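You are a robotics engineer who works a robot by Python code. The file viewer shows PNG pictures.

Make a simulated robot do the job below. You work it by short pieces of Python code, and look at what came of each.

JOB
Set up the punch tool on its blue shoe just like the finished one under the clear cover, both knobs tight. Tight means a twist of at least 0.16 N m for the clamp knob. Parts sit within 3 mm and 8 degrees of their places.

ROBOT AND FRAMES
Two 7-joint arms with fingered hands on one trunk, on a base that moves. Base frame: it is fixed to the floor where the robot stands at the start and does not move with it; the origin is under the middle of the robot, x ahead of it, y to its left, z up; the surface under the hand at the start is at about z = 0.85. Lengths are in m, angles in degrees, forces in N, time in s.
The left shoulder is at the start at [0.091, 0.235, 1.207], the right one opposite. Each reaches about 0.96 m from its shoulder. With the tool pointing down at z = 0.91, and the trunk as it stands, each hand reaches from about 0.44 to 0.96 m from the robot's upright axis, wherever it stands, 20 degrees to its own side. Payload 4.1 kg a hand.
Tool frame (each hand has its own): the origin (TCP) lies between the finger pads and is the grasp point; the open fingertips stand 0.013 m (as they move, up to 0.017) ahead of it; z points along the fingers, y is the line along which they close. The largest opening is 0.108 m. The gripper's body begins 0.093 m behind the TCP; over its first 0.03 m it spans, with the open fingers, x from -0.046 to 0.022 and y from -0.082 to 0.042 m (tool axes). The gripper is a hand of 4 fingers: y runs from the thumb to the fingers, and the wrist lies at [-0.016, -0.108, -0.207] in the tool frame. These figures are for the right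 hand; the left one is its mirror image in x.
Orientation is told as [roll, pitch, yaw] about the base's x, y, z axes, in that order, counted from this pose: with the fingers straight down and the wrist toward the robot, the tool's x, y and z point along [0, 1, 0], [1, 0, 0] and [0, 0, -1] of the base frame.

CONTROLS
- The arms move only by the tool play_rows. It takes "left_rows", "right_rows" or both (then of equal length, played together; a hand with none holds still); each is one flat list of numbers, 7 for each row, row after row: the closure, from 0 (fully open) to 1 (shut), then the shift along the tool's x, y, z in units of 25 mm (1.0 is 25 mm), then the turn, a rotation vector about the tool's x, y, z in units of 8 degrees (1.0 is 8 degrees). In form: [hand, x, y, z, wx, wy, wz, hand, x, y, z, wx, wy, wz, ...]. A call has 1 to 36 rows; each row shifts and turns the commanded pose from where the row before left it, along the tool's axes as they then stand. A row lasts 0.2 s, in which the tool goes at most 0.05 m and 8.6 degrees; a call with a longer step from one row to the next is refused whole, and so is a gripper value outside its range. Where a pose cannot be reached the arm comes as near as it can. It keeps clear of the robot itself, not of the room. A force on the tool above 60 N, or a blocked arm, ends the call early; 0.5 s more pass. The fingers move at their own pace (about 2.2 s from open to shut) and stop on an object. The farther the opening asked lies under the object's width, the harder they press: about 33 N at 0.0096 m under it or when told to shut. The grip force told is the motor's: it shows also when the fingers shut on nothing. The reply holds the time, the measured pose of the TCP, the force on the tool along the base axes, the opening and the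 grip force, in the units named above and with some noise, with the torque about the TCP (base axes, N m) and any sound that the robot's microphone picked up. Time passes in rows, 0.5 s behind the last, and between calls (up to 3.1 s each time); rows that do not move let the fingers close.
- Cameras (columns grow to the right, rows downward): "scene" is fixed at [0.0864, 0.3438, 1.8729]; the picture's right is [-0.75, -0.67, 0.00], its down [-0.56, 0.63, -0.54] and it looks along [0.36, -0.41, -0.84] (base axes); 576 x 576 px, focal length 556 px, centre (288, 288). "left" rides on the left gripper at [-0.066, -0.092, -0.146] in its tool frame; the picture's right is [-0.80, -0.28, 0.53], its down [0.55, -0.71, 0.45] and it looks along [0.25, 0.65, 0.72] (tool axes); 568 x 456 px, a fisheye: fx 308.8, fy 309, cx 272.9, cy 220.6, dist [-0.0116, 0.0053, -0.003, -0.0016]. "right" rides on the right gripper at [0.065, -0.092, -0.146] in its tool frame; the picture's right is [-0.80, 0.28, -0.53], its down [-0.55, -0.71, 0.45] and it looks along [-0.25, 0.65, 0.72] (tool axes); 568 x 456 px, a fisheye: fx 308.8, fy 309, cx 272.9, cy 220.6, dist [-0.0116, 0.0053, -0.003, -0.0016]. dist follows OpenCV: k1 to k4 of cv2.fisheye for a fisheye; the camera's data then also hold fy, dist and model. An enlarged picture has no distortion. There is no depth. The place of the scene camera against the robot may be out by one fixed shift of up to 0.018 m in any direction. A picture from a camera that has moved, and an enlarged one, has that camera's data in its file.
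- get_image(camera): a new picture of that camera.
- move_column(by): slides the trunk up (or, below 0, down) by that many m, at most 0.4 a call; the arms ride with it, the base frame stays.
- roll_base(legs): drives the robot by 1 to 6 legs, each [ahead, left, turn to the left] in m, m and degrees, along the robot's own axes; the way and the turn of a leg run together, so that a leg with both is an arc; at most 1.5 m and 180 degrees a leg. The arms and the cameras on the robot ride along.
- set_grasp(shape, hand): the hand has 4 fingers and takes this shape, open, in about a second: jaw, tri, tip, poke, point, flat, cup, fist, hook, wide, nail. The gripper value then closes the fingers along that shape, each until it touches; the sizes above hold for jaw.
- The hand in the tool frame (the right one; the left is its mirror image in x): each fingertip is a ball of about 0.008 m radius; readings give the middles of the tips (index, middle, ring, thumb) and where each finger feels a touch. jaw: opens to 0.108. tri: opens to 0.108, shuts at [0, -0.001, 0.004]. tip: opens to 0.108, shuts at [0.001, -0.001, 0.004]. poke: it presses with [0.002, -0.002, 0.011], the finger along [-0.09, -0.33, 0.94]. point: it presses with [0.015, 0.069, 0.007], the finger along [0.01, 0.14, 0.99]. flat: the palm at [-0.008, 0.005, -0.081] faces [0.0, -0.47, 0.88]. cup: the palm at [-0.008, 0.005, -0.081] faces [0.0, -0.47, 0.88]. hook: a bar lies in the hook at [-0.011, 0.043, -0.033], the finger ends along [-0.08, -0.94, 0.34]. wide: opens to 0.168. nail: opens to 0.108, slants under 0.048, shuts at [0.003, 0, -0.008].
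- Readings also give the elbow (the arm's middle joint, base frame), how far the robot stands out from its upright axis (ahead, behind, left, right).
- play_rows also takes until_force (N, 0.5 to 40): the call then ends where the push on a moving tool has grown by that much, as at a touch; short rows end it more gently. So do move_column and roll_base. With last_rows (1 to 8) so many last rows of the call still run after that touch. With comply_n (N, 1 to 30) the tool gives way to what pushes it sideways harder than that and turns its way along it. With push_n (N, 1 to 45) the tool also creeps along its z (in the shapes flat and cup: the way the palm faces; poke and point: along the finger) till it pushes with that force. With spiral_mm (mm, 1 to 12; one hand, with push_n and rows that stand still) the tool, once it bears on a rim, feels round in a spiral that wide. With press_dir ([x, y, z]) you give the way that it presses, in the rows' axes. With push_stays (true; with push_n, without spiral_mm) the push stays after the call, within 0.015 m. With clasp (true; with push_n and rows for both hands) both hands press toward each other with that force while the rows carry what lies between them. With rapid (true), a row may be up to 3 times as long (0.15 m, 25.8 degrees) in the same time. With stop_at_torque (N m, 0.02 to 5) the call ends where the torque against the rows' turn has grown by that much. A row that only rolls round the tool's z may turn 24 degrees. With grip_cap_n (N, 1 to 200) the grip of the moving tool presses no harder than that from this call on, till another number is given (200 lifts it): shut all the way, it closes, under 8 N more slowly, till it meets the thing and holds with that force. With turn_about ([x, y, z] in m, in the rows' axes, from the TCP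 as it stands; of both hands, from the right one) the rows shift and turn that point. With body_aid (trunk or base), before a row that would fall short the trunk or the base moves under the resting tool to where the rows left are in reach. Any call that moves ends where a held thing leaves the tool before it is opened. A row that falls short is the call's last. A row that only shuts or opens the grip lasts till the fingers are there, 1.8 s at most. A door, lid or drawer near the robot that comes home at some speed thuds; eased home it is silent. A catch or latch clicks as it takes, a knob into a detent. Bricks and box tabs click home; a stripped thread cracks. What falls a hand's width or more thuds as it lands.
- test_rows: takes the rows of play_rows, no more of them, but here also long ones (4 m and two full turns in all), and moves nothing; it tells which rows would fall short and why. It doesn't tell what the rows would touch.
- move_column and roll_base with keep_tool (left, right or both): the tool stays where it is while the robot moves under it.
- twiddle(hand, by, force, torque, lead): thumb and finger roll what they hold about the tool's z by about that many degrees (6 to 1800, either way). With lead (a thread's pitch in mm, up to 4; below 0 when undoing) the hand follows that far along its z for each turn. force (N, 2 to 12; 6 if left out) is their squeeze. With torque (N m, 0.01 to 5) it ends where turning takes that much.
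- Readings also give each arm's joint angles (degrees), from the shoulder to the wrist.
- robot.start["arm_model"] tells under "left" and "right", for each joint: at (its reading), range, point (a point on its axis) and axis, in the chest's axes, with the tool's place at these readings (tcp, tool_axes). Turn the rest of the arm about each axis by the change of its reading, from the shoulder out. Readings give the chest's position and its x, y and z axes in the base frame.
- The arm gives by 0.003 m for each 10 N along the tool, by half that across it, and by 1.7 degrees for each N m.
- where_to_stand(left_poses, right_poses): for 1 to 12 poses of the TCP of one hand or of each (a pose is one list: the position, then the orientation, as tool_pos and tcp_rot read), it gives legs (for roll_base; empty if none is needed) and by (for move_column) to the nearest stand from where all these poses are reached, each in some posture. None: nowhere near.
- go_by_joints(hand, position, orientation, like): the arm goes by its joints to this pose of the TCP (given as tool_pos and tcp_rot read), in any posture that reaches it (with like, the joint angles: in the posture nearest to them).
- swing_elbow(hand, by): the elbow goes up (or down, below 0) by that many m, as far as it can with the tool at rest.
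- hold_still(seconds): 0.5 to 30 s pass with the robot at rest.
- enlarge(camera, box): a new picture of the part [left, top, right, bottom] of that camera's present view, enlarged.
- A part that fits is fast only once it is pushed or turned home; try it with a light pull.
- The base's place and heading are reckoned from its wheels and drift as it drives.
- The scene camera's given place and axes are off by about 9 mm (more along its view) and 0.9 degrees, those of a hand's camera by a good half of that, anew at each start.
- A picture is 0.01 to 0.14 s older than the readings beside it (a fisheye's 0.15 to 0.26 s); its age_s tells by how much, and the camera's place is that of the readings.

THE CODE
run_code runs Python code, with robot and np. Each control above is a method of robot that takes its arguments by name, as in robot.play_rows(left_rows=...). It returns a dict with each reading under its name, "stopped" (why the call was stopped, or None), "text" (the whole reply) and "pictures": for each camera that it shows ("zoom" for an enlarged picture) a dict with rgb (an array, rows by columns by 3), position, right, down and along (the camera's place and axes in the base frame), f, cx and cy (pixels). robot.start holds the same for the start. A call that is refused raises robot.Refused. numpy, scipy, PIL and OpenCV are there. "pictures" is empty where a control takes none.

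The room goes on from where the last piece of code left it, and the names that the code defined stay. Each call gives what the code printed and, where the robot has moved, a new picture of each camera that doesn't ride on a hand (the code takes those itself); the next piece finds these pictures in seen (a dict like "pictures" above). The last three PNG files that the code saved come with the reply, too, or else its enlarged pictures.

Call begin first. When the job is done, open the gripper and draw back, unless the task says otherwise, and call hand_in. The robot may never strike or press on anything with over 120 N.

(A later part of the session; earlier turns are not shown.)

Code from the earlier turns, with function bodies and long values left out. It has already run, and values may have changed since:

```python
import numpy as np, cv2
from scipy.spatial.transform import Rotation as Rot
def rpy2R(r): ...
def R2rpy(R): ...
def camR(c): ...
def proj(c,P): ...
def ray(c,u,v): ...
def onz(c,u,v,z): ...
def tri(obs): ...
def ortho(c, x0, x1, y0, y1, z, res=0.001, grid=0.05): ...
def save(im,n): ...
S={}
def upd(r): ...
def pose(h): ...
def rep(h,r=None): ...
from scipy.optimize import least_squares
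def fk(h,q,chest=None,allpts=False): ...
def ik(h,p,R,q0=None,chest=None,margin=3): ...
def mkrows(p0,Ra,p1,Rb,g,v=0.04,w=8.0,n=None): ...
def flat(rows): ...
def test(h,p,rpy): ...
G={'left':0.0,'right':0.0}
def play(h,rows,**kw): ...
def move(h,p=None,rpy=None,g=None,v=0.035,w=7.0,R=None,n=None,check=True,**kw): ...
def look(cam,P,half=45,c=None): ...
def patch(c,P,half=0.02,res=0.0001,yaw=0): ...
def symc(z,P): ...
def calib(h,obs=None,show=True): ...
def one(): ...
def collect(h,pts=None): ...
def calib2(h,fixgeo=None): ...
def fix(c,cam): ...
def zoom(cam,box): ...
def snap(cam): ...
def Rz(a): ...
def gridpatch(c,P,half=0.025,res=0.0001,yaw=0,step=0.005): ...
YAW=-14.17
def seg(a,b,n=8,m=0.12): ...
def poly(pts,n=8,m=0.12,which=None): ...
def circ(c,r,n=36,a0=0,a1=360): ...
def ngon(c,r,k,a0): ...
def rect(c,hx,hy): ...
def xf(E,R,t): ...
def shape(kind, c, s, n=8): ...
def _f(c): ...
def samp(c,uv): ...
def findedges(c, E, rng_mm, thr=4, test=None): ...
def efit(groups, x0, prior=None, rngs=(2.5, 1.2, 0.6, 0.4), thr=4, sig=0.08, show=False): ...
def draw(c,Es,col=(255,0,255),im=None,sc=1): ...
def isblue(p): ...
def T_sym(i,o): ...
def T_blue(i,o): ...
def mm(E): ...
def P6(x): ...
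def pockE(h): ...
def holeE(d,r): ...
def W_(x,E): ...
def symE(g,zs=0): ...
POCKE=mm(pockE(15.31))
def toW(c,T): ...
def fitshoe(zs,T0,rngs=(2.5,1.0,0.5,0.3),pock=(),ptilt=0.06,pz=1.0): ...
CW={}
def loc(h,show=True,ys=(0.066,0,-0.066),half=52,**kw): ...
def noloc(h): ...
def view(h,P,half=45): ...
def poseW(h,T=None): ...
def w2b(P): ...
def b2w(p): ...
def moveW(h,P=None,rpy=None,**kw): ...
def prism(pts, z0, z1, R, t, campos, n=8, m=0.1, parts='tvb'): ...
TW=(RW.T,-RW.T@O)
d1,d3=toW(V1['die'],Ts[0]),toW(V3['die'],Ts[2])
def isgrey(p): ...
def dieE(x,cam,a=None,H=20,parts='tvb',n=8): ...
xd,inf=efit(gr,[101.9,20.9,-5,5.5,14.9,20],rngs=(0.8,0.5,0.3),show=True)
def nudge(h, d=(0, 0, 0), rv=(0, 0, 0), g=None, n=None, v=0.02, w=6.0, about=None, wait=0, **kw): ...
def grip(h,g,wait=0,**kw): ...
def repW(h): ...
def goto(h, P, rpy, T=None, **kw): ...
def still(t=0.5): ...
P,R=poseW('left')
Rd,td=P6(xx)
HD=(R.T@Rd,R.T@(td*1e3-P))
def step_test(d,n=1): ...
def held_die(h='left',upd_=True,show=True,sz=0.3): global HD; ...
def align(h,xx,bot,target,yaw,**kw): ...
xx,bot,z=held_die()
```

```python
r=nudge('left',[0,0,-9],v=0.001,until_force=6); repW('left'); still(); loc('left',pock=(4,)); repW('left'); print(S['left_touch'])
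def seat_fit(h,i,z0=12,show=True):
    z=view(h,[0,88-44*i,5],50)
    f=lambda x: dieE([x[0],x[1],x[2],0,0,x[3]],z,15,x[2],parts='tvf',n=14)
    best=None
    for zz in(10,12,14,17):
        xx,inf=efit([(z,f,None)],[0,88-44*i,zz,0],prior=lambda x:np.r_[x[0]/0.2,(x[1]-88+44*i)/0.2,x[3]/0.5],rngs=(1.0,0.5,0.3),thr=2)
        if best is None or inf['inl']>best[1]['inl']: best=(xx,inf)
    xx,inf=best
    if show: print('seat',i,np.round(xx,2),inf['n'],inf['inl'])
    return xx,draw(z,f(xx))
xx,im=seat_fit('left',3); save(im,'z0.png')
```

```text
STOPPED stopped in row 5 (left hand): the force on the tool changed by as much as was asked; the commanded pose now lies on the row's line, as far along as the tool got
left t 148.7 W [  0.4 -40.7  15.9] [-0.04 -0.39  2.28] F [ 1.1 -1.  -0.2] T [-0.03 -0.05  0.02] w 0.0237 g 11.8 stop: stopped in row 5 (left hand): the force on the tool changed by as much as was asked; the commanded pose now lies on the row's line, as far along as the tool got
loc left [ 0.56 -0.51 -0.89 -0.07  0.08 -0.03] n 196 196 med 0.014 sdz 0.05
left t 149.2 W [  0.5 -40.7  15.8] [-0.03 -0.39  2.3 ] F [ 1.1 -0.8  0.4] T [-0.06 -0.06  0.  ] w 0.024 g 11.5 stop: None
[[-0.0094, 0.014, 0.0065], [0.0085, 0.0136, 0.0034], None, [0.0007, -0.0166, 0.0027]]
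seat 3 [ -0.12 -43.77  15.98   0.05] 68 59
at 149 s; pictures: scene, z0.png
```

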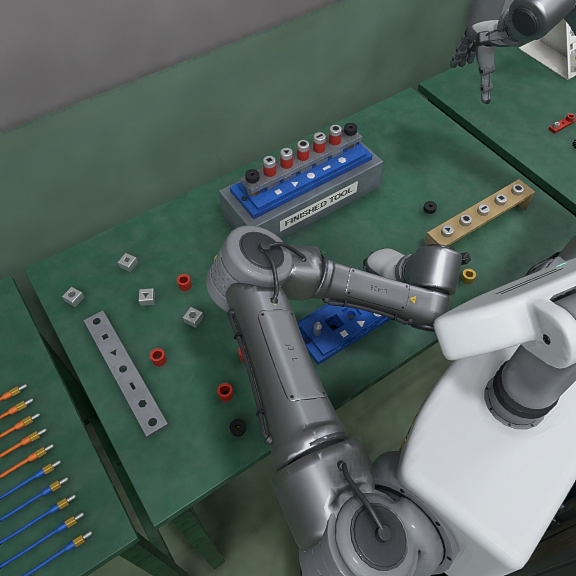

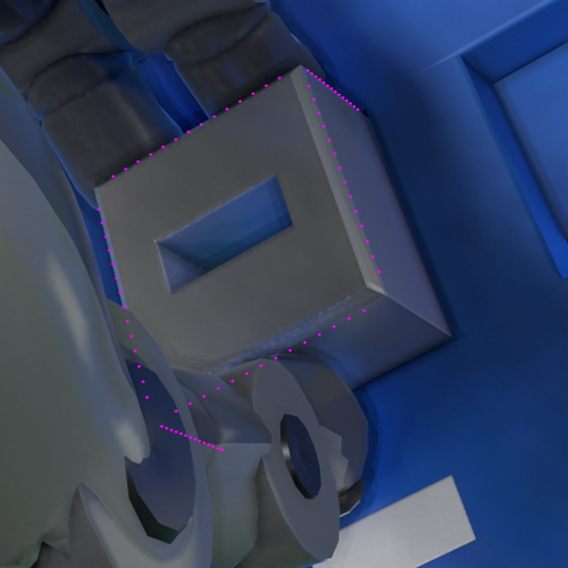

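```python
r=grip('left',G['left'],wait=9,push_n=7,comply_n=2); print(r['text'][:700]); repW('left'); still(); loc('left',pock=(4,)); repW('left'); print(S['left_touch'])
xx,im=seat_fit('left',3); save(im,'z0.png')
```

```text
clock: 151.7
left_tool_pos: [0.3666, -0.2653, 0.8899]
left_tcp_rot: [0.0, -0.4, -11.9]
left_contact_force: [0.2, -0.8, 5.7]
left_mean force: [1.12, -1.47, 5.0]
left_ft_torque: [-0.1, -0.11, -0.01]
left_gripper_width: 0.0247
left_gripper_force: 12.4
left_shape: tri
left_fingertips: [[-0.0098, 0.0175, 0.0048], [0.0089, 0.0192, 0.004], [0.027, -0.0052, -0.0714], [0.0016, -0.0219, 0.003]]
left_touch: [[-0.0094, 0.0161, 0.0083], [0.0087, 0.0137, 0.0034], -, [0.0008, -0.017, 0.004]]
left_joint angles: [102.2, -4.1, -96.4, 113.3, 53.5, -87.9, 133.5]
left_elbow: [0.4319, 0.0521, 1.2152]
right_tool_pos: [0.458, -0.6183, 1.1622]
right_tcp_rot: [-0.2, 0.0, -34.9]
right_contact_force: [-0.4, -0.2, 0.0]

left t 151.7 W [  0.3 -40.7  15.5] [ 0.07 -0.49  2.3 ] F [ 0.4 -0.7  5.7] T [-0.07 -0.13 -0.01] w 0.0247 g 12.4 stop: None
loc left [ 0.5  -0.52 -0.85 -0.08  0.08 -0.05] n 195 195 med 0.013 sdz 0.05
left t 152.2 W [  0.4 -40.7  15.4] [ 0.07 -0.48  2.32] F [ 0.3 -0.9  5.3] T [-0.1  -0.11  0.  ] w 0.0247 g 11.7 stop: None
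[[-0.0091, 0.016, 0.0087], [0.0087, 0.0136, 0.0042], None, [0.0007, -0.0175, 0.004]]
seat 3 [ -0.36 -43.87  16.07   0.28] 68 59
at 152 s; pictures: scene, z0.png
```

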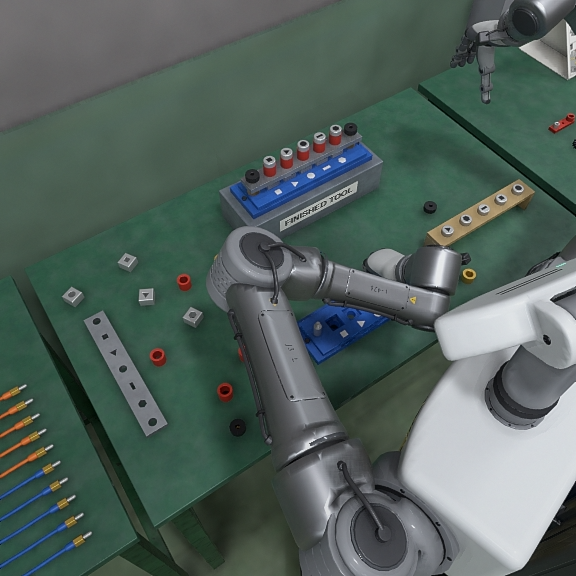

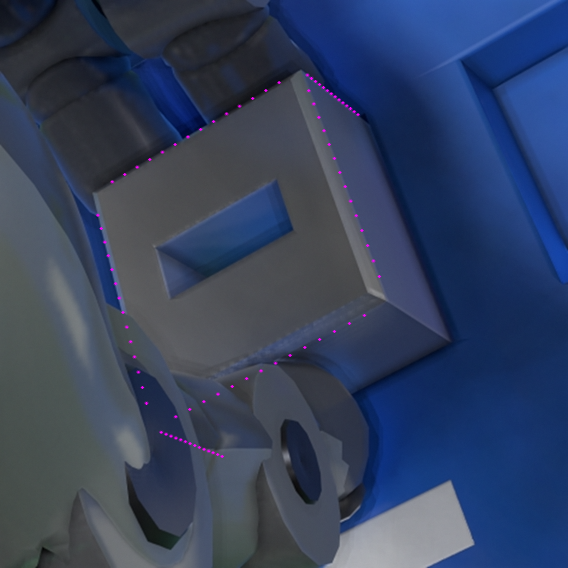

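```python
z=view('left',[0,-44,5],50)
pts=np.array([[15,-15,0],[15,15,0],[-15,-15,0.]])*1e-3; px=np.array([[303,71],[93,195],[383,297]])
def f(x):
    R,t=P6(x); r=(proj(z,pts@R.T+t)-px).ravel()
    a=proj(z,np.array([[-15,-15,0],[-15,-15,-20],[15,-15,0],[15,-15,-20]])*1e-3@R.T+t)
    def dl(p,q,m): d=(q-p)/np.linalg.norm(q-p); return d[0]*(m-p)[1]-d[1]*(m-p)[0]
    return np.r_[r,dl(a[0],a[1],np.array([452,341])),dl(a[2],a[3],np.array([366,122]))]
s=least_squares(f,[0,-44,16,0,0,0]); print(s.x,s.fun)
for zz in(0,):
    print(onz(z,452,341,zz)*1e3,onz(z,366,122,zz)*1e3)
im=cv2.convertScaleAbs(z['rgb'],alpha=1.8); save(draw(z,POCKE,im=im),'z0.png')
z2=view('left',[15,-55,5],25); save(cv2.convertScaleAbs(z2['rgb'],alpha=2.2),'z1.png')
z3=look('scene',w2b([0,-44,10]),48); save(z3['rgb'],'z2.png')
```

```text
[ -0.3496 -43.9686  16.5866  -0.5237   2.8557   0.4719] [-1.5474 -1.4946  1.526   0.0208  1.0574 -0.0879 -1.4916 -0.3676]
[-15.1119 -58.8298   0.    ] [ 14.2574 -58.9091   0.    ]
at 152 s; pictures: z0.png, z1.png, z2.png
```

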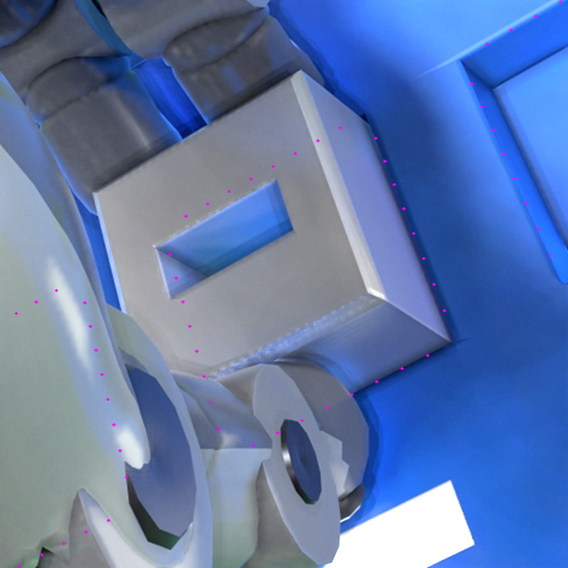

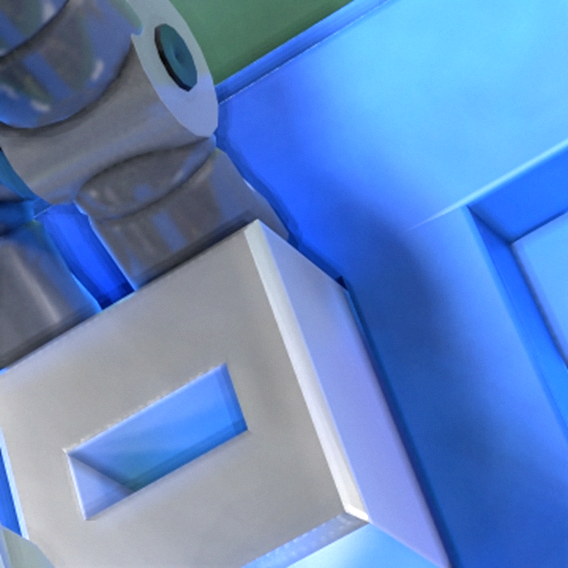

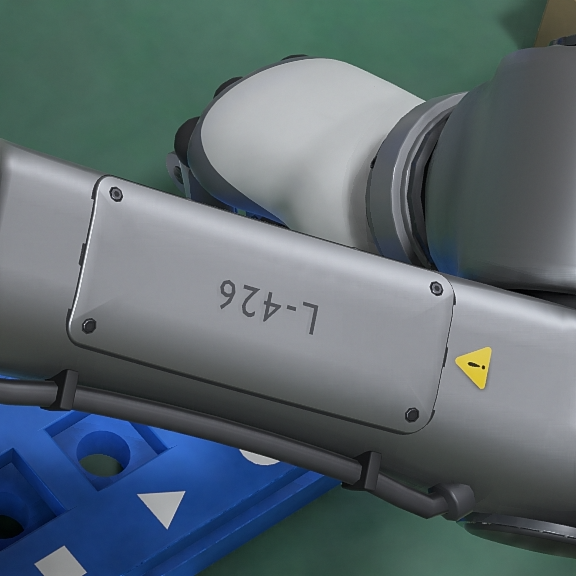

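```python
nudge('left',[0,0,1.5]); repW('left')
r=grip('left',0.58,wait=2); print([l for l in r['text'].split('\n') if 'sound' in l or 'hear' in l]); nudge('left',[0,0,35],v=0.01); still(); loc('left',pock=(4,)); repW('left')
xx,im=seat_fit('left',3); save(im,'z0.png')
```

```text
left t 152.9 W [  0.4 -40.7  15.5] [ 0.07 -0.58  2.32] F [ 0.2 -1.2  2. ] T [-0.01 -0.11 -0.01] w 0.0247 g 12.0 stop: None
[]
loc left [-1.15  0.24 -0.79  0.08  0.08  0.09] n 223 223 med 0.008 sdz 0.04
left t 156.8 W [  2.4 -40.6  49.7] [-0.08 -0.48  2.18] F [ 0.3  0.3 -0.1] T [ 0.04  0.01 -0.01] w 0.0461 g 0.0 stop: None
seat 3 [ -0.61 -43.93  11.66   0.15] 72 70
at 157 s; pictures: scene, z0.png
```

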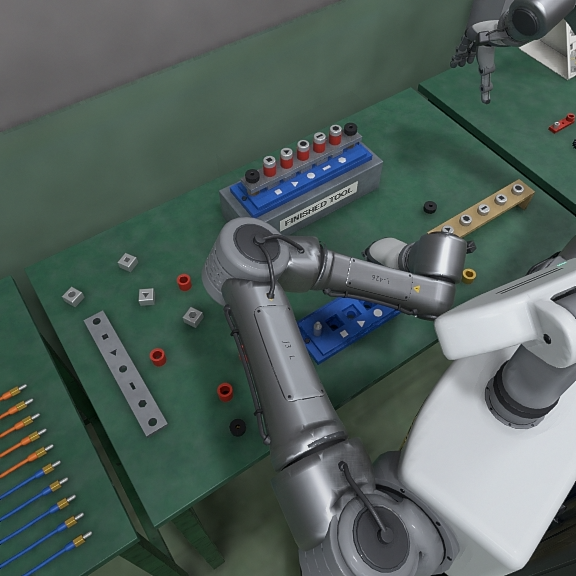

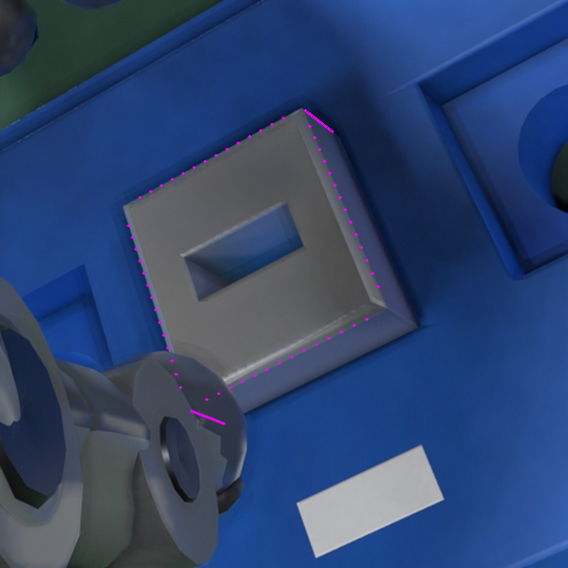

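```python
nudge('left',[0,0,70]); move('left',[0.66,0.17,1.0],[0,0,-10]); still(); noloc('left'); repW('left')
DIE={'hex':(0.632,0.038),'tri':(0.745,0.07),'sq':(0.845,0.038),'rnd':(0.86,0.177)}
ims=[];ZD={}
for k,p in DIE.items():
    P=b2w([*p,0.8705]); z=view('left',P,36); ZD[k]=z; print(k,P)
    ims.append(gridpatch(z,P*1e-3,0.035,0.00016,0,0.01) if z else np.zeros((438,438,3),np.uint8))
save(np.hstack(ims),'z0.png'); save(CW['left']['rgb'],'h.png')
```

```text
left t 162.0 W [185.3 450.7 123.4] [0.   0.4  3.77] F [ 0.2 -0.1 -0.2] T [-0.01 -0.03  0.02] w 0.0461 g 0.2 stop: None
hex [183.9558 317.8394  -4.7811]
tri [285.6841 376.5282  -4.7811]
sq [390.475  369.9818  -4.7811]
rnd [370.9915 508.4245  -4.7811]
at 162 s; pictures: scene, z0.png, h.png
```

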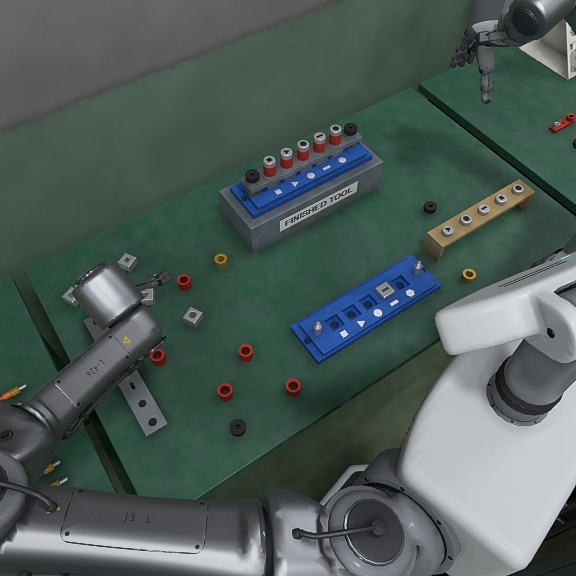

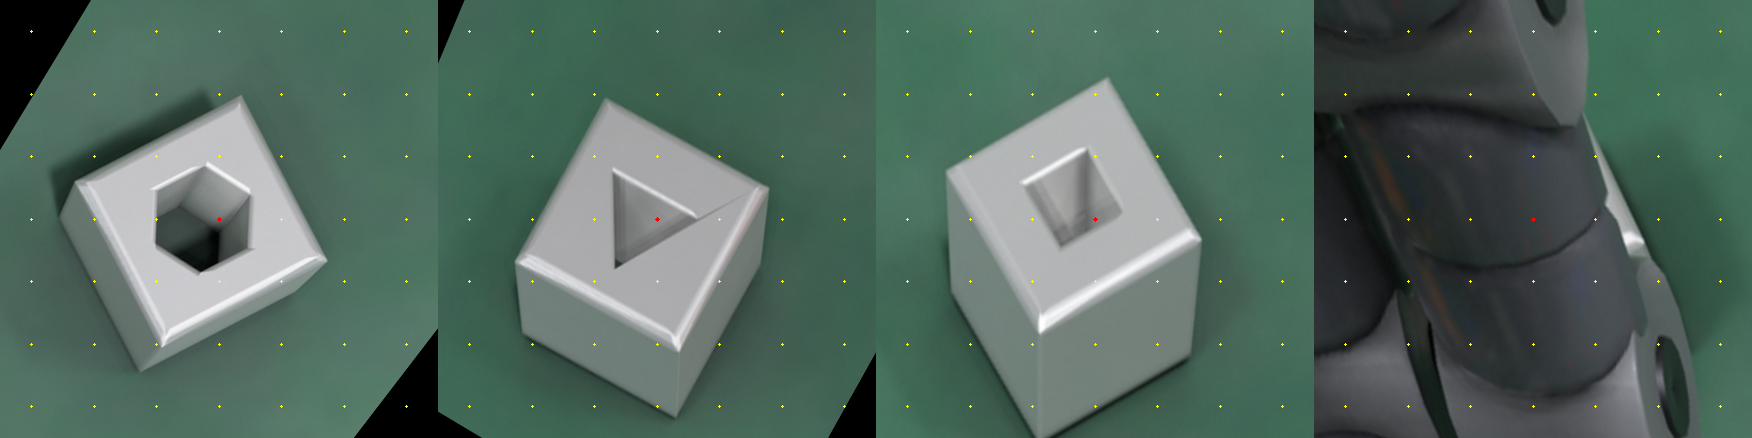

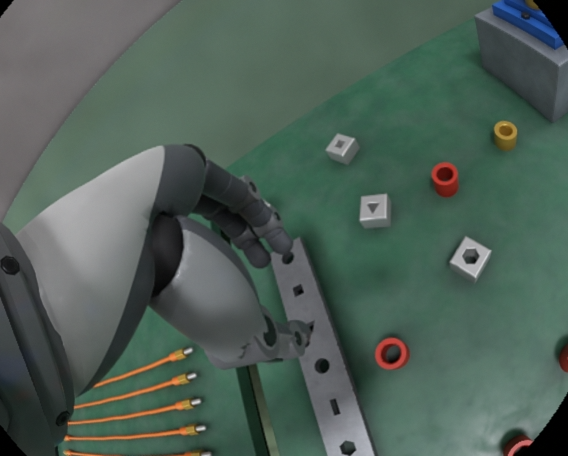

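```python
def fit_die(z,x0,rngs=(2.0,1.0,0.5,0.3),show=True):
    f=lambda x: dieE([x[0],x[1],x[2],0,0,x[3]],z,15,19.6,n=12)
    xx,inf=efit([(z,f,None)],x0,prior=lambda x:np.r_[(x[2]+4.8)/0.4],rngs=rngs,thr=2)
    if show: print('die on table',np.round(xx,2),inf['n'],inf['inl'],round(inf['med'],3))
    return xx,draw(z,f(xx))
DP={}
ims=[]
for k,(u,v),yaw in(('hex',(201,221),27.4),('tri',(642-438,224),-119),('sq',(1074-876,205),30)):
    P=b2w([*DIE[k],0.8705]); x0=[P[0]+(219-v)*0.16,P[1]+(219-u)*0.16,-4.8,yaw]
    DP[k],im=fit_die(ZD[k],x0); ims.append(im)
def hover_die(k,tyaw=None,h='left'):
    x=DP[k]; tyaw=x[3] if tyaw is None else tyaw
    moveW(h,[x[0],x[1],30],[0,0,tyaw]); still(); noloc(h); z=view(h,x[:3]-[0,0,8],55)
    DP[k],im=fit_die(z,x,rngs=(3,1.5,0.7,0.3)); repW(h); return im
im=hover_die('hex'); save(np.hstack(ims[:2]+[im]),'z0.png')
```

```text
die on table [183.71 320.52  -5.29  27.37] 72 72 0.019
die on table [ 285.22  378.88   -5.53 -119.09] 72 72 0.028
die on table [393.16 373.33  -5.25  30.15] 72 72 0.025
die on table [184.92 319.97  -4.81  27.45] 60 59 0.02
left t 163.9 W [183.3 317.7  28.9] [ 0.1   0.2  27.47] F [-0.9 -0.2  0.2] T [-0.03 -0.03  0.02] w 0.0461 g 0.0 stop: None
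at 164 s; pictures: scene, z0.png
```

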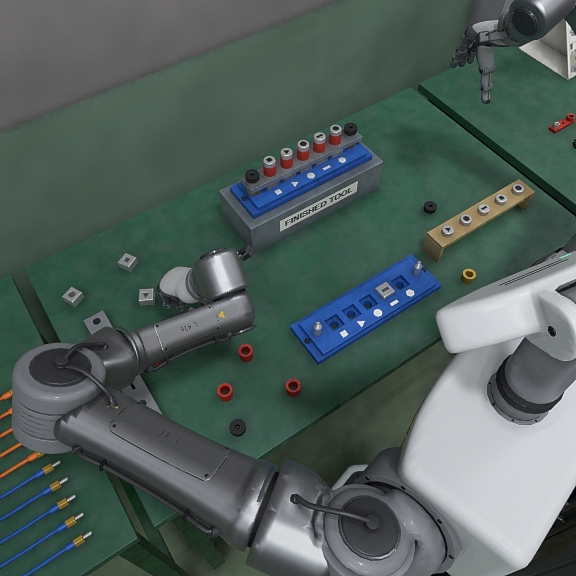

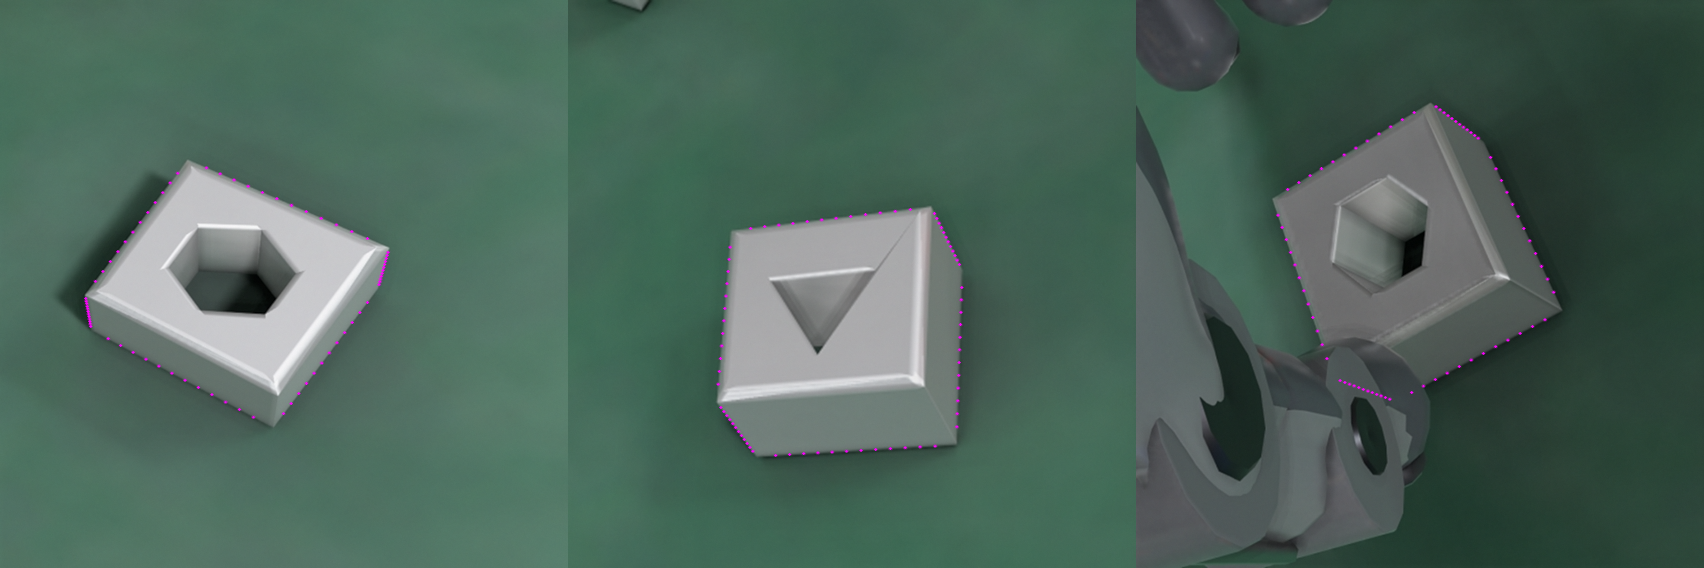

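```python
def pick_die(k,h='left',dz=0.0):
    global HD
    x=DP[k]; tgt=np.array([x[0],x[1],x[2]+dz])+Rz(x[3])@[1,0,0]
    goto(h,tgt+[0,0,12],[0,0,x[3]],wait=1)
    goto(h,tgt,[0,0,x[3]],until_force=5,v=0.004); still(); noloc(h)
    z=view(h,x[:3]-[0,0,8],55); x,im=fit_die(z,x); repW(h)
    P,R=poseW(h); e=R.T@(x[:3]-P); print('die in tool before',np.round(e,1))
    if abs(e[0])>2.2 or abs(e[1]+1)>2.5 or abs(e[2]-dz)>1.6:
        tgt=np.array([x[0],x[1],x[2]+dz])+Rz(x[3])@[1,0,0]; goto(h,tgt,[0,0,x[3]]); still(); noloc(h); z=view(h,x[:3]-[0,0,8],55); x,im=fit_die(z,x); repW(h)
    grip(h,0.85,wait=2,grip_cap_n=12); still(); noloc(h); z=view(h,x[:3]-[0,0,8],55); x,im=fit_die(z,x); repW(h); print(S[h+'_touch'])
    P,R=poseW(h); HD=(R.T@Rz(x[3]),R.T@(x[:3]-P)); print('die in tool',HD[1])
    nudge(h,[0,0,24],v=0.008); nudge(h,[0,0,86]); repW(h); return im
def carry_die(i,pock,h='left'):
    Y=88-44*i; off=rpy2R([0,0,0])@HD[1]
    moveW(h,[-off[0],Y-off[1],100],[0,0,0]); moveW(h,[-off[0],Y-off[1],45],[0,0,0],v=0.02); still(); loc(h,pock=pock); repW(h)
    xx,bot,z=held_die(h)
    align(h,xx,bot,[0,Y,4],0,v=0.005); still(); loc(h,pock=pock); repW(h)
    xx,bot,z=held_die(h); return xx,bot,draw(z,np.vstack([dieE(xx,z,15,19.6)]))
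im0=pick_die('hex'); xx,bot,im=carry_die(4,(0,)); save(np.hstack([im0,im]),'z0.png')
```

```text
die on table [184.73 320.96  -4.97  27.53] 63 58 0.019
left t 166.3 W [183.2 320.2  -4.2] [-0.   -0.5  27.47] F [-0.4  0.2  0.2] T [-0.01  0.01 -0.04] w 0.0461 g 0.1 stop: None
die in tool before [-0.   1.6  0.8]
die on table [184.07 320.12  -6.51  27.5 ] 61 58 0.016
left t 167.5 W [185.9 321.8  -3.8] [ 0.3   0.2  27.47] F [-0.3  0.7  0.2] T [ 0.02 -0.03  0.  ] w 0.0461 g 0.0 stop: None
die on table [185.29 320.38  -6.    27.83] 53 42 0.043
left t 169.9 W [185.9 321.9  -3.7] [ 0.3   0.2  27.47] F [0.4 0.  0.5] T [ 0.01 -0.02 -0.02] w 0.0255 g 11.7 stop: None
[[-0.0087, 0.0137, 0.004], [0.0088, 0.0143, 0.0044], None, [0.0007, -0.0166, 0.0035]]
die in tool [-1.1091 -1.2616  2.3152]
left t 172.5 W [186.8 322.8 106.9] [ 0.2   0.2  27.47] F [-0.3  0.1 -0.5] T [-0.04 -0.02  0.01] w 0.0255 g 12.2 stop: None
loc left [-0.72 -1.07  0.74 -0.02  0.05  0.04] n 287 287 med 0.015 sdz 0.07
left t 178.7 W [  1.7 -86.7  42.4] [ 0.32 -0.25  0.13] F [-0.2  0.  -1.3] T [ 0.05  0.01 -0.05] w 0.0255 g 12.3 stop: None
die [  1.34 -88.01  41.43   0.03  -0.27  -0.09] shift [ 0.89 -0.19  1.31  0.01  0.18 -0.58] bottom [  1.43 -88.    21.83] 60 49
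loc left [ 0.41  1.13 -0.81 -0.04  0.09 -0.02] n 271 268 med 0.018 sdz 0.07
left t 180.5 W [  2.  -86.3  28.8] [0.54 0.21 0.09] F [ 0.3 -0.5 -1.1] T [0.01 0.04 0.03] w 0.025 g 12.1 stop: None
die [  0.86 -87.46  27.05   0.51   0.21  -0.13] shift [-0.73  0.15 -0.69  0.26  0.02 -0.  ] bottom [  0.79 -87.29   7.45] 47 31
at 180 s; pictures: scene, z0.png
```

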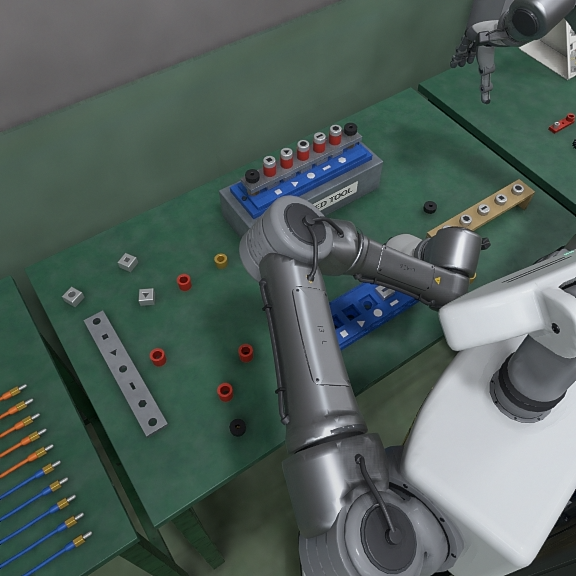

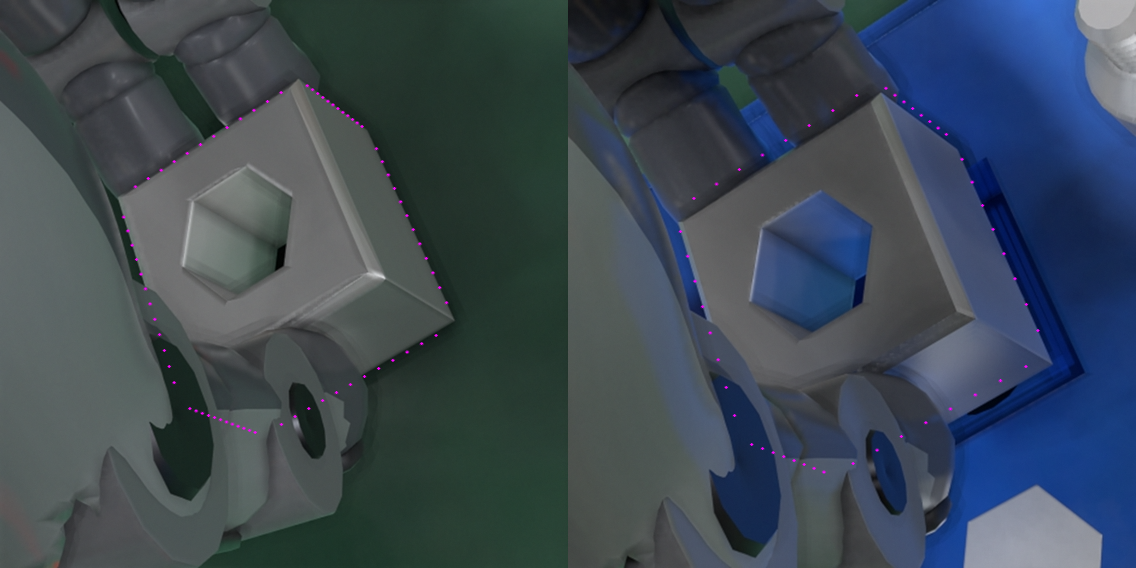

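```python
def escore(c,E):
    uv=proj(c,E[:,:3]); t=proj(c,E[:,:3]+1e-4*E[:,3:6])-uv; t/=np.linalg.norm(t,axis=1)[:,None]+1e-12; nr=np.stack([-t[:,1],t[:,0]],1)
    a=samp(c,uv+1.5*nr); b=samp(c,uv-1.5*nr); g=np.linalg.norm(a-b,axis=1)/(0.5*(a+b).mean(1)+25)
    return np.minimum(g,0.25).mean()
def coarse(groups,x0,idx,grids):
    import itertools
    best=(-1,None)
    for ds in itertools.product(*grids):
        x=np.array(x0,float); x[list(idx)]+=ds; s=sum(escore(g[0],g[1](x)) for g in groups)
        if s>best[0]: best=(s,x)
    return best[1],best[0]
HS={'hex':8.9,'tri':9.0,'sq':8.4,'rnd':8.4,'slot':(3.0,8.7)}
# hole sizes from the pictures on the table
for k in('hex','tri','sq'):
    z=ZD[k]; x0,_=fit_die(z,DP[k] if k!='hex' else [183.71,320.52,-5.29,27.37],show=False)
    s_,inf=efit([(z,lambda s:xf(mm(shape(k,[s[1],s[2],0],s[0])),Rz(x0[3]),x0[:3]*1e-3),None)],[HS[k],0,0],rngs=(0.8,0.4,0.3)); print(k,s_,inf['n'],inf['inl']); HS[k]=s_[0]
s_,inf=efit([(d3,lambda s:xf(mm(shape('slot',[s[2],s[3],0],s[:2])),Rz(xd[3]),xd[:3]*1e-3),None)],[3,8.5,0,0],rngs=(0.8,0.4,0.3)); print(s_,inf['n'],inf['inl']); HS['slot']=tuple(s_[:2])
def heldE(x,kind):
    H=19.6; E=np.vstack([seg([15,-15,0],[15,15,0],16,0.06),seg([15,15,0],[0,15,0],8,0.08),seg([15,-15,-H],[15,-15,0],8),seg([-15,-15,-H],[15,-15,-H],16,0.06),seg([-15,-3,-H],[-15,-15,-H],8,0.08),shape(kind,[0,0,0],HS[kind],6)])
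    return xf(mm(E),*P6(x))
def held_die(h='left',kind=None,show=True,sz=0.4):
    global HD
    kind=kind or KIND
    P,R=poseW(h); R0_=R@HD[0]; t0=P+R@HD[1]; x0=np.r_[t0,Rot.from_matrix(R0_).as_euler('xyz',degrees=True)]
    z=view(h,t0-[0,0,8],50); gr=[(z,lambda x:heldE(x,kind),None)]
    x1,sc=coarse(gr,x0,(0,1,5),(np.arange(-3,3.1,0.3),np.arange(-2.4,2.5,0.3),(-1.5,0,1.5)))
    xx,inf=efit(gr,x1,prior=lambda x:np.r_[(x[3:5]-x0[3:5])/1.0,(x[2]-x0[2])/sz],rngs=(0.6,0.4,0.25),thr=2)
    Rd,td=P6(xx); bot=td*1e3+Rd@[0,0,-19.6]
    if show: print('die',np.round(xx,2),'shift',np.round(xx-x0,2),'bottom',np.round(bot,2),inf['n'],inf['inl'],'sd',np.round(inf['sd'],2))
    HD=(R.T@Rd,R.T@(td*1e3-P))
    return xx,bot,z
KIND='hex'
xx,bot,z=held_die(); xx,bot,z=held_die(); save(draw(z,heldE(xx,KIND)),'z0.png'); print(HD[1])
```

```text
hex [ 8.582   0.202  -0.3398] 30 30
tri [ 9.0794 -0.3094  0.5651] 24 24
sq [ 8.1429  0.7711 -0.4369] 32 30
[3.6657 8.2857 0.6451 0.1511] 28 27
die [  0.08 -86.94  26.71  -1.12   3.19   0.6 ] shift [-0.78  0.52 -0.34 -1.63  2.98  0.73] bottom [ -1.01 -87.33   7.14] 78 74 sd [0.08 0.06 0.13 0.14 0.19 0.14]
die [  0.03 -86.96  26.75  -1.17   3.34   0.64] shift [-0.05 -0.02  0.04 -0.05  0.14  0.04] bottom [ -1.11 -87.37   7.18] 76 72 sd [0.08 0.06 0.14 0.14 0.19 0.13]
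[-0.6558 -1.9247  2.0168]
at 180 s; pictures: z0.png
```

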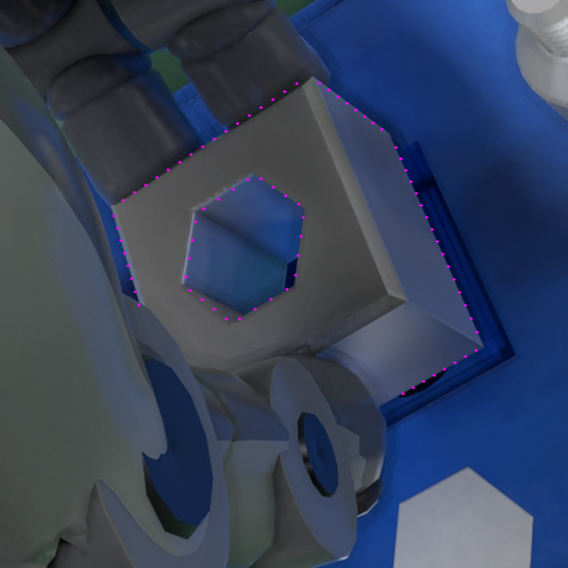

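```python
def heldE(x,kind=None):
    H=19.6; E=np.vstack([seg([15,-15,0],[15,15,0],16,0.06),seg([15,15,0],[0,15,0],8,0.08),seg([15,-15,-H],[15,-15,0],10,0.08),seg([-15,-15,-H],[15,-15,-H],16,0.06),seg([-15,-3,-H],[-15,-15,-H],8,0.08),seg([-15,-15,-H],[-15,-15,-4],8,0.05)])
    return xf(mm(E),*P6(x))
for i in range(2): xx,bot,z=held_die(sz=1.0)
save(draw(z,heldE(xx,KIND),sc=2),'z0.png'); print(HD[1])
```

```text
die [ -0.25 -87.07  26.44  -0.41   1.01   0.14] shift [-0.28 -0.11 -0.31  0.76 -2.33 -0.5 ] bottom [ -0.59 -87.21   6.84] 66 58 sd [0.1  0.08 0.14 0.27 0.44 0.08]
die [ -0.39 -87.19  26.46   0.06   0.25   0.03] shift [-0.14 -0.13  0.02  0.46 -0.76 -0.11] bottom [ -0.47 -87.18   6.86] 66 54 sd [0.1  0.08 0.14 0.26 0.42 0.08]
[-0.8919 -2.3397  2.3032]
at 180 s; pictures: z0.png
```

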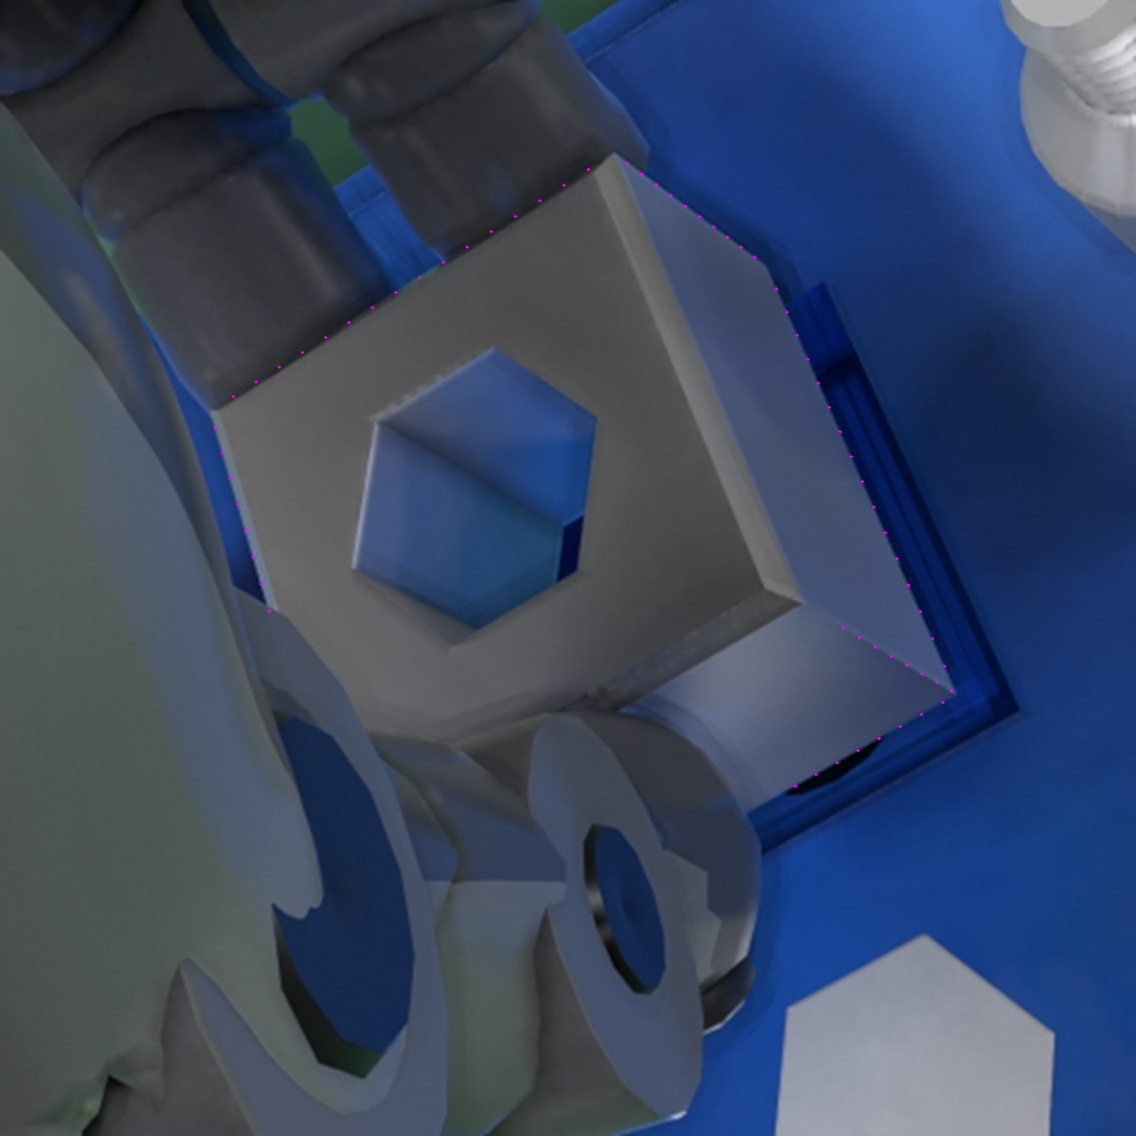

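```python
def lower_die(i,bot,pock,h='left',depth=5):
    Y=88-44*i
    nudge(h,[-bot[0],Y-bot[1],1.5-bot[2]],v=0.002) if bot[2]>3 else None
    r=nudge(h,[0,0,-1.5-depth],v=0.001,until_force=3); still(); loc(h,pock=pock); repW(h)
    P,R=poseW(h); top=P+R@HD[1]; print('top by hand',np.round(top,1))
    z=view(h,top-[0,0,8],50); return top,z
top,z=lower_die(4,bot,(0,)); save(draw(z,POCKE),'z0.png')
```

```text
loc left [ 0.11 -0.23 -0.6   0.02 -0.03  0.08] n 265 262 med 0.016 sdz 0.07
left t 184.0 W [  0.5 -85.7  17. ] [ 0.48  0.33 -0.01] F [ 0.3 -0.3 -1.3] T [-0.03 -0.01 -0.03] w 0.0249 g 11.9 stop: None
top by hand [ -1.9 -86.5  14.8]
at 184 s; pictures: scene, z0.png
```

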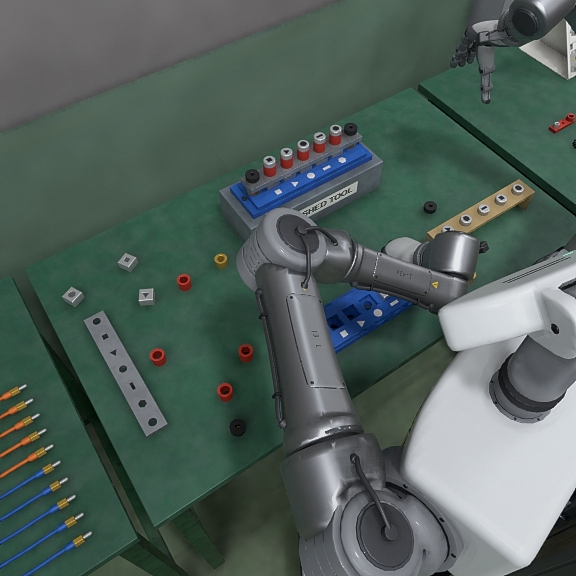

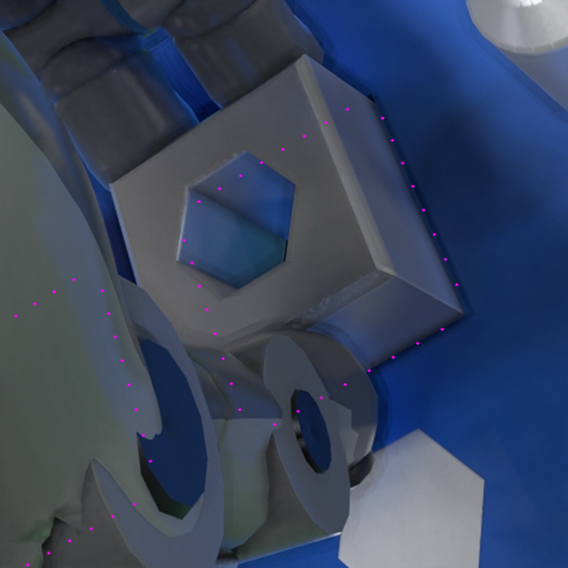

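```python
def release_die(i,pock,h='left'):
    grip(h,0.58,wait=1); nudge(h,[0,0,35],v=0.01); still(); loc(h,pock=pock)
    xx,im=seat_fit(h,i); nudge(h,[0,0,60]); return im
im=release_die(4,(0,)); save(im,'z0.png')
x=DP['tri']
for yaw in(-119,):
    q,e=ik('left',w2b([x[0],x[1],0]),TW[0].T@rpy2R([0,0,yaw]),q0=[70,57,-50,100,59,-92,-40]); print(q,e)
moveW('left',[200,330,110],[0,0,-30]); print(S['left_joint angles'])
print(test('left',w2b([x[0],x[1],100]),[0,0,-119+YAW]))
```

```text
loc left [-0.33 -0.34 -0.5  -0.01  0.01  0.03] n 283 279 med 0.019 sdz 0.07
seat 4 [ -0.26 -87.88  11.26   0.22] 66 63
[  79.2744   10.942   -42.7979   20.909    90.6891  -98.7802 -109.7196] 18.502950487504336
[107.6, 50.4, -118.5, 112.9, 58.2, -23.2, 64.9]
left hand would fall short: row 11 (row 11: the arm is stretched; short by 0.008 m and 7.0 degrees; no clear posture reaches the last pose from here; it does with the base 0.1 m ahead and 0.0 to the left; it does with the tool turned by [1.0, -30.0, 0.0] degrees about the base axes; with body_aid the robot looks for a place from which the rows are in reach)
left fingertips at the last pose, as now bent (base frame): [[0.72, 0.057, 0.973], [0.733, 0.044, 0.973], [0.772, 0.059, 1.037], [0.77, 0.093, 0.974]]
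at 192 s; pictures: scene, z0.png
```

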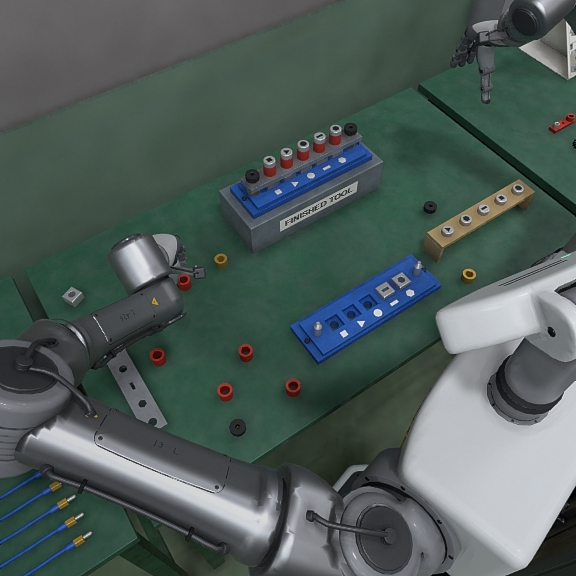

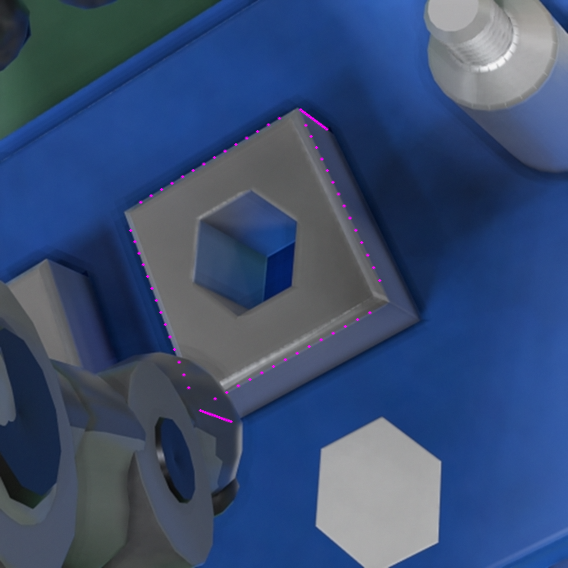

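```python
DP['tri'][3]=-29.09
im0=hover_die('tri'); im1=pick_die('tri'); save(np.hstack([im0,im1]),'z0.png')
print(test('left',w2b([185,320,0]),[0,0,41+YAW]))
```

```text
die on table [285.33 378.31  -5.49 -29.  ] 62 59 0.022
left t 194.1 W [288.4 379.8  29.2] [ -0.1    0.1  -29.63] F [ 0.2 -0.6  0.8] T [0.03 0.03 0.  ] w 0.0463 g 0.1 stop: None
die on table [284.47 378.36  -4.86 -29.  ] 62 58 0.025
left t 196.3 W [286.3 379.6  -1.9] [  0.    -0.1  -29.13] F [ 0.9 -0.4  0.1] T [ 0.   -0.02  0.01] w 0.0463 g 0.1 stop: None
die in tool before [-1.9 -1.   3. ]
die on table [286.46 378.71  -5.11 -28.99] 67 55 0.036
left t 197.5 W [284.5 377.4  -6.9] [  0.    -0.1  -29.13] F [ 0.  -0.4  1. ] T [-0.02  0.03  0.  ] w 0.0463 g 0.0 stop: None
die on table [286.22 378.92  -5.52 -29.02] 54 45 0.068
left t 199.9 W [284.5 377.5  -7. ] [  0.    -0.1  -29.13] F [-0.5  0.2 -0.3] T [ 0.01  0.03 -0.01] w 0.0257 g 12.0 stop: None
[[-0.0099, 0.0136, 0.0037], [0.0098, 0.014, 0.004], None, [0.0006, -0.0157, 0.0028]]
die in tool [ 2.0887  0.7841 -1.4569]
left t 202.5 W [284.1 378.4 105.4] [  0.    -0.1  -29.13] F [-0.3  0.3 -1.3] T [ 0.   -0.04 -0.01] w 0.0241 g 11.5 stop: None
every row is in reach
left fingertips at the last pose, as now bent (base frame): [[0.655, 0.039, 0.871], [0.647, 0.056, 0.871], [0.617, 0.06, 0.946], [0.614, 0.03, 0.872]]
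at 202 s; pictures: scene, z0.png
```

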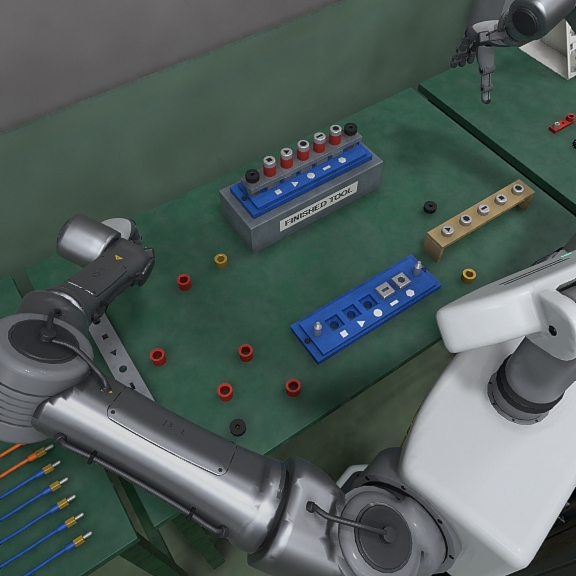

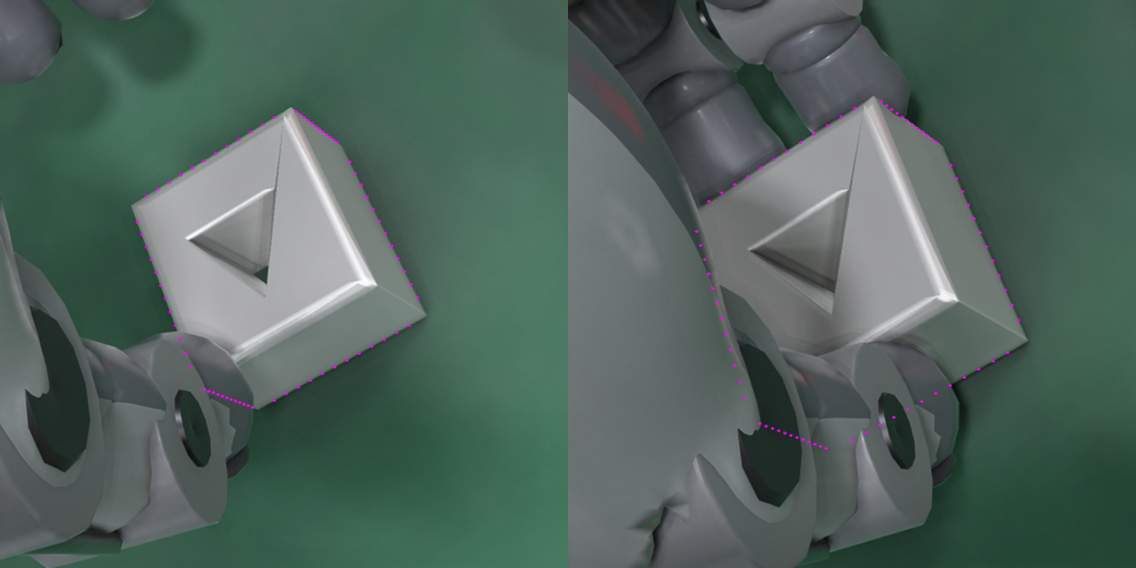

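```python
moveW('left',[185,320,90],[0,0,41]); moveW('left',[185,320,5],[0,0,41],v=0.02)
nudge('left',[0,0,-18],v=0.002,until_force=3); repW('left'); grip('left',0.56,wait=1)
P,R=poseW('left'); top=P+R@HD[1]; nudge('left',[0,0,50],v=0.012)
DP['tri']=np.array([top[0],top[1],-5,41-90.])
im=hover_die('tri'); z=view('left',DP['tri'][:3],45)
save(np.hstack([im,gridpatch(z,DP['tri'][:3]*1e-3,0.0284,0.0001,DP['tri'][3],0.01)]),'z0.png')
```

```text
STOPPED stopped in row 8 (left hand): the force on the tool changed by as much as was asked; the commanded pose now lies on the row's line, as far along as the tool got
left t 209.5 W [188.7 317.6  -4.6] [-0.    0.2  41.17] F [-0.4 -0.3 -0.1] T [ 0.04 -0.03  0.01] w 0.0242 g 12.1 stop: stopped in row 8 (left hand): the force on the tool changed by as much as was asked; the commanded pose now lies on the row's line, as far along as the tool got
die on table [186.68 317.22  -5.39 -49.8 ] 63 60 0.022
left t 216.7 W [187.3 318.3  27.1] [  0.3    0.1  -49.03] F [ 0.3 -0.1  0.2] T [-0.    0.02  0.03] w 0.0465 g 0.1 stop: None
at 217 s; pictures: scene, z0.png
```

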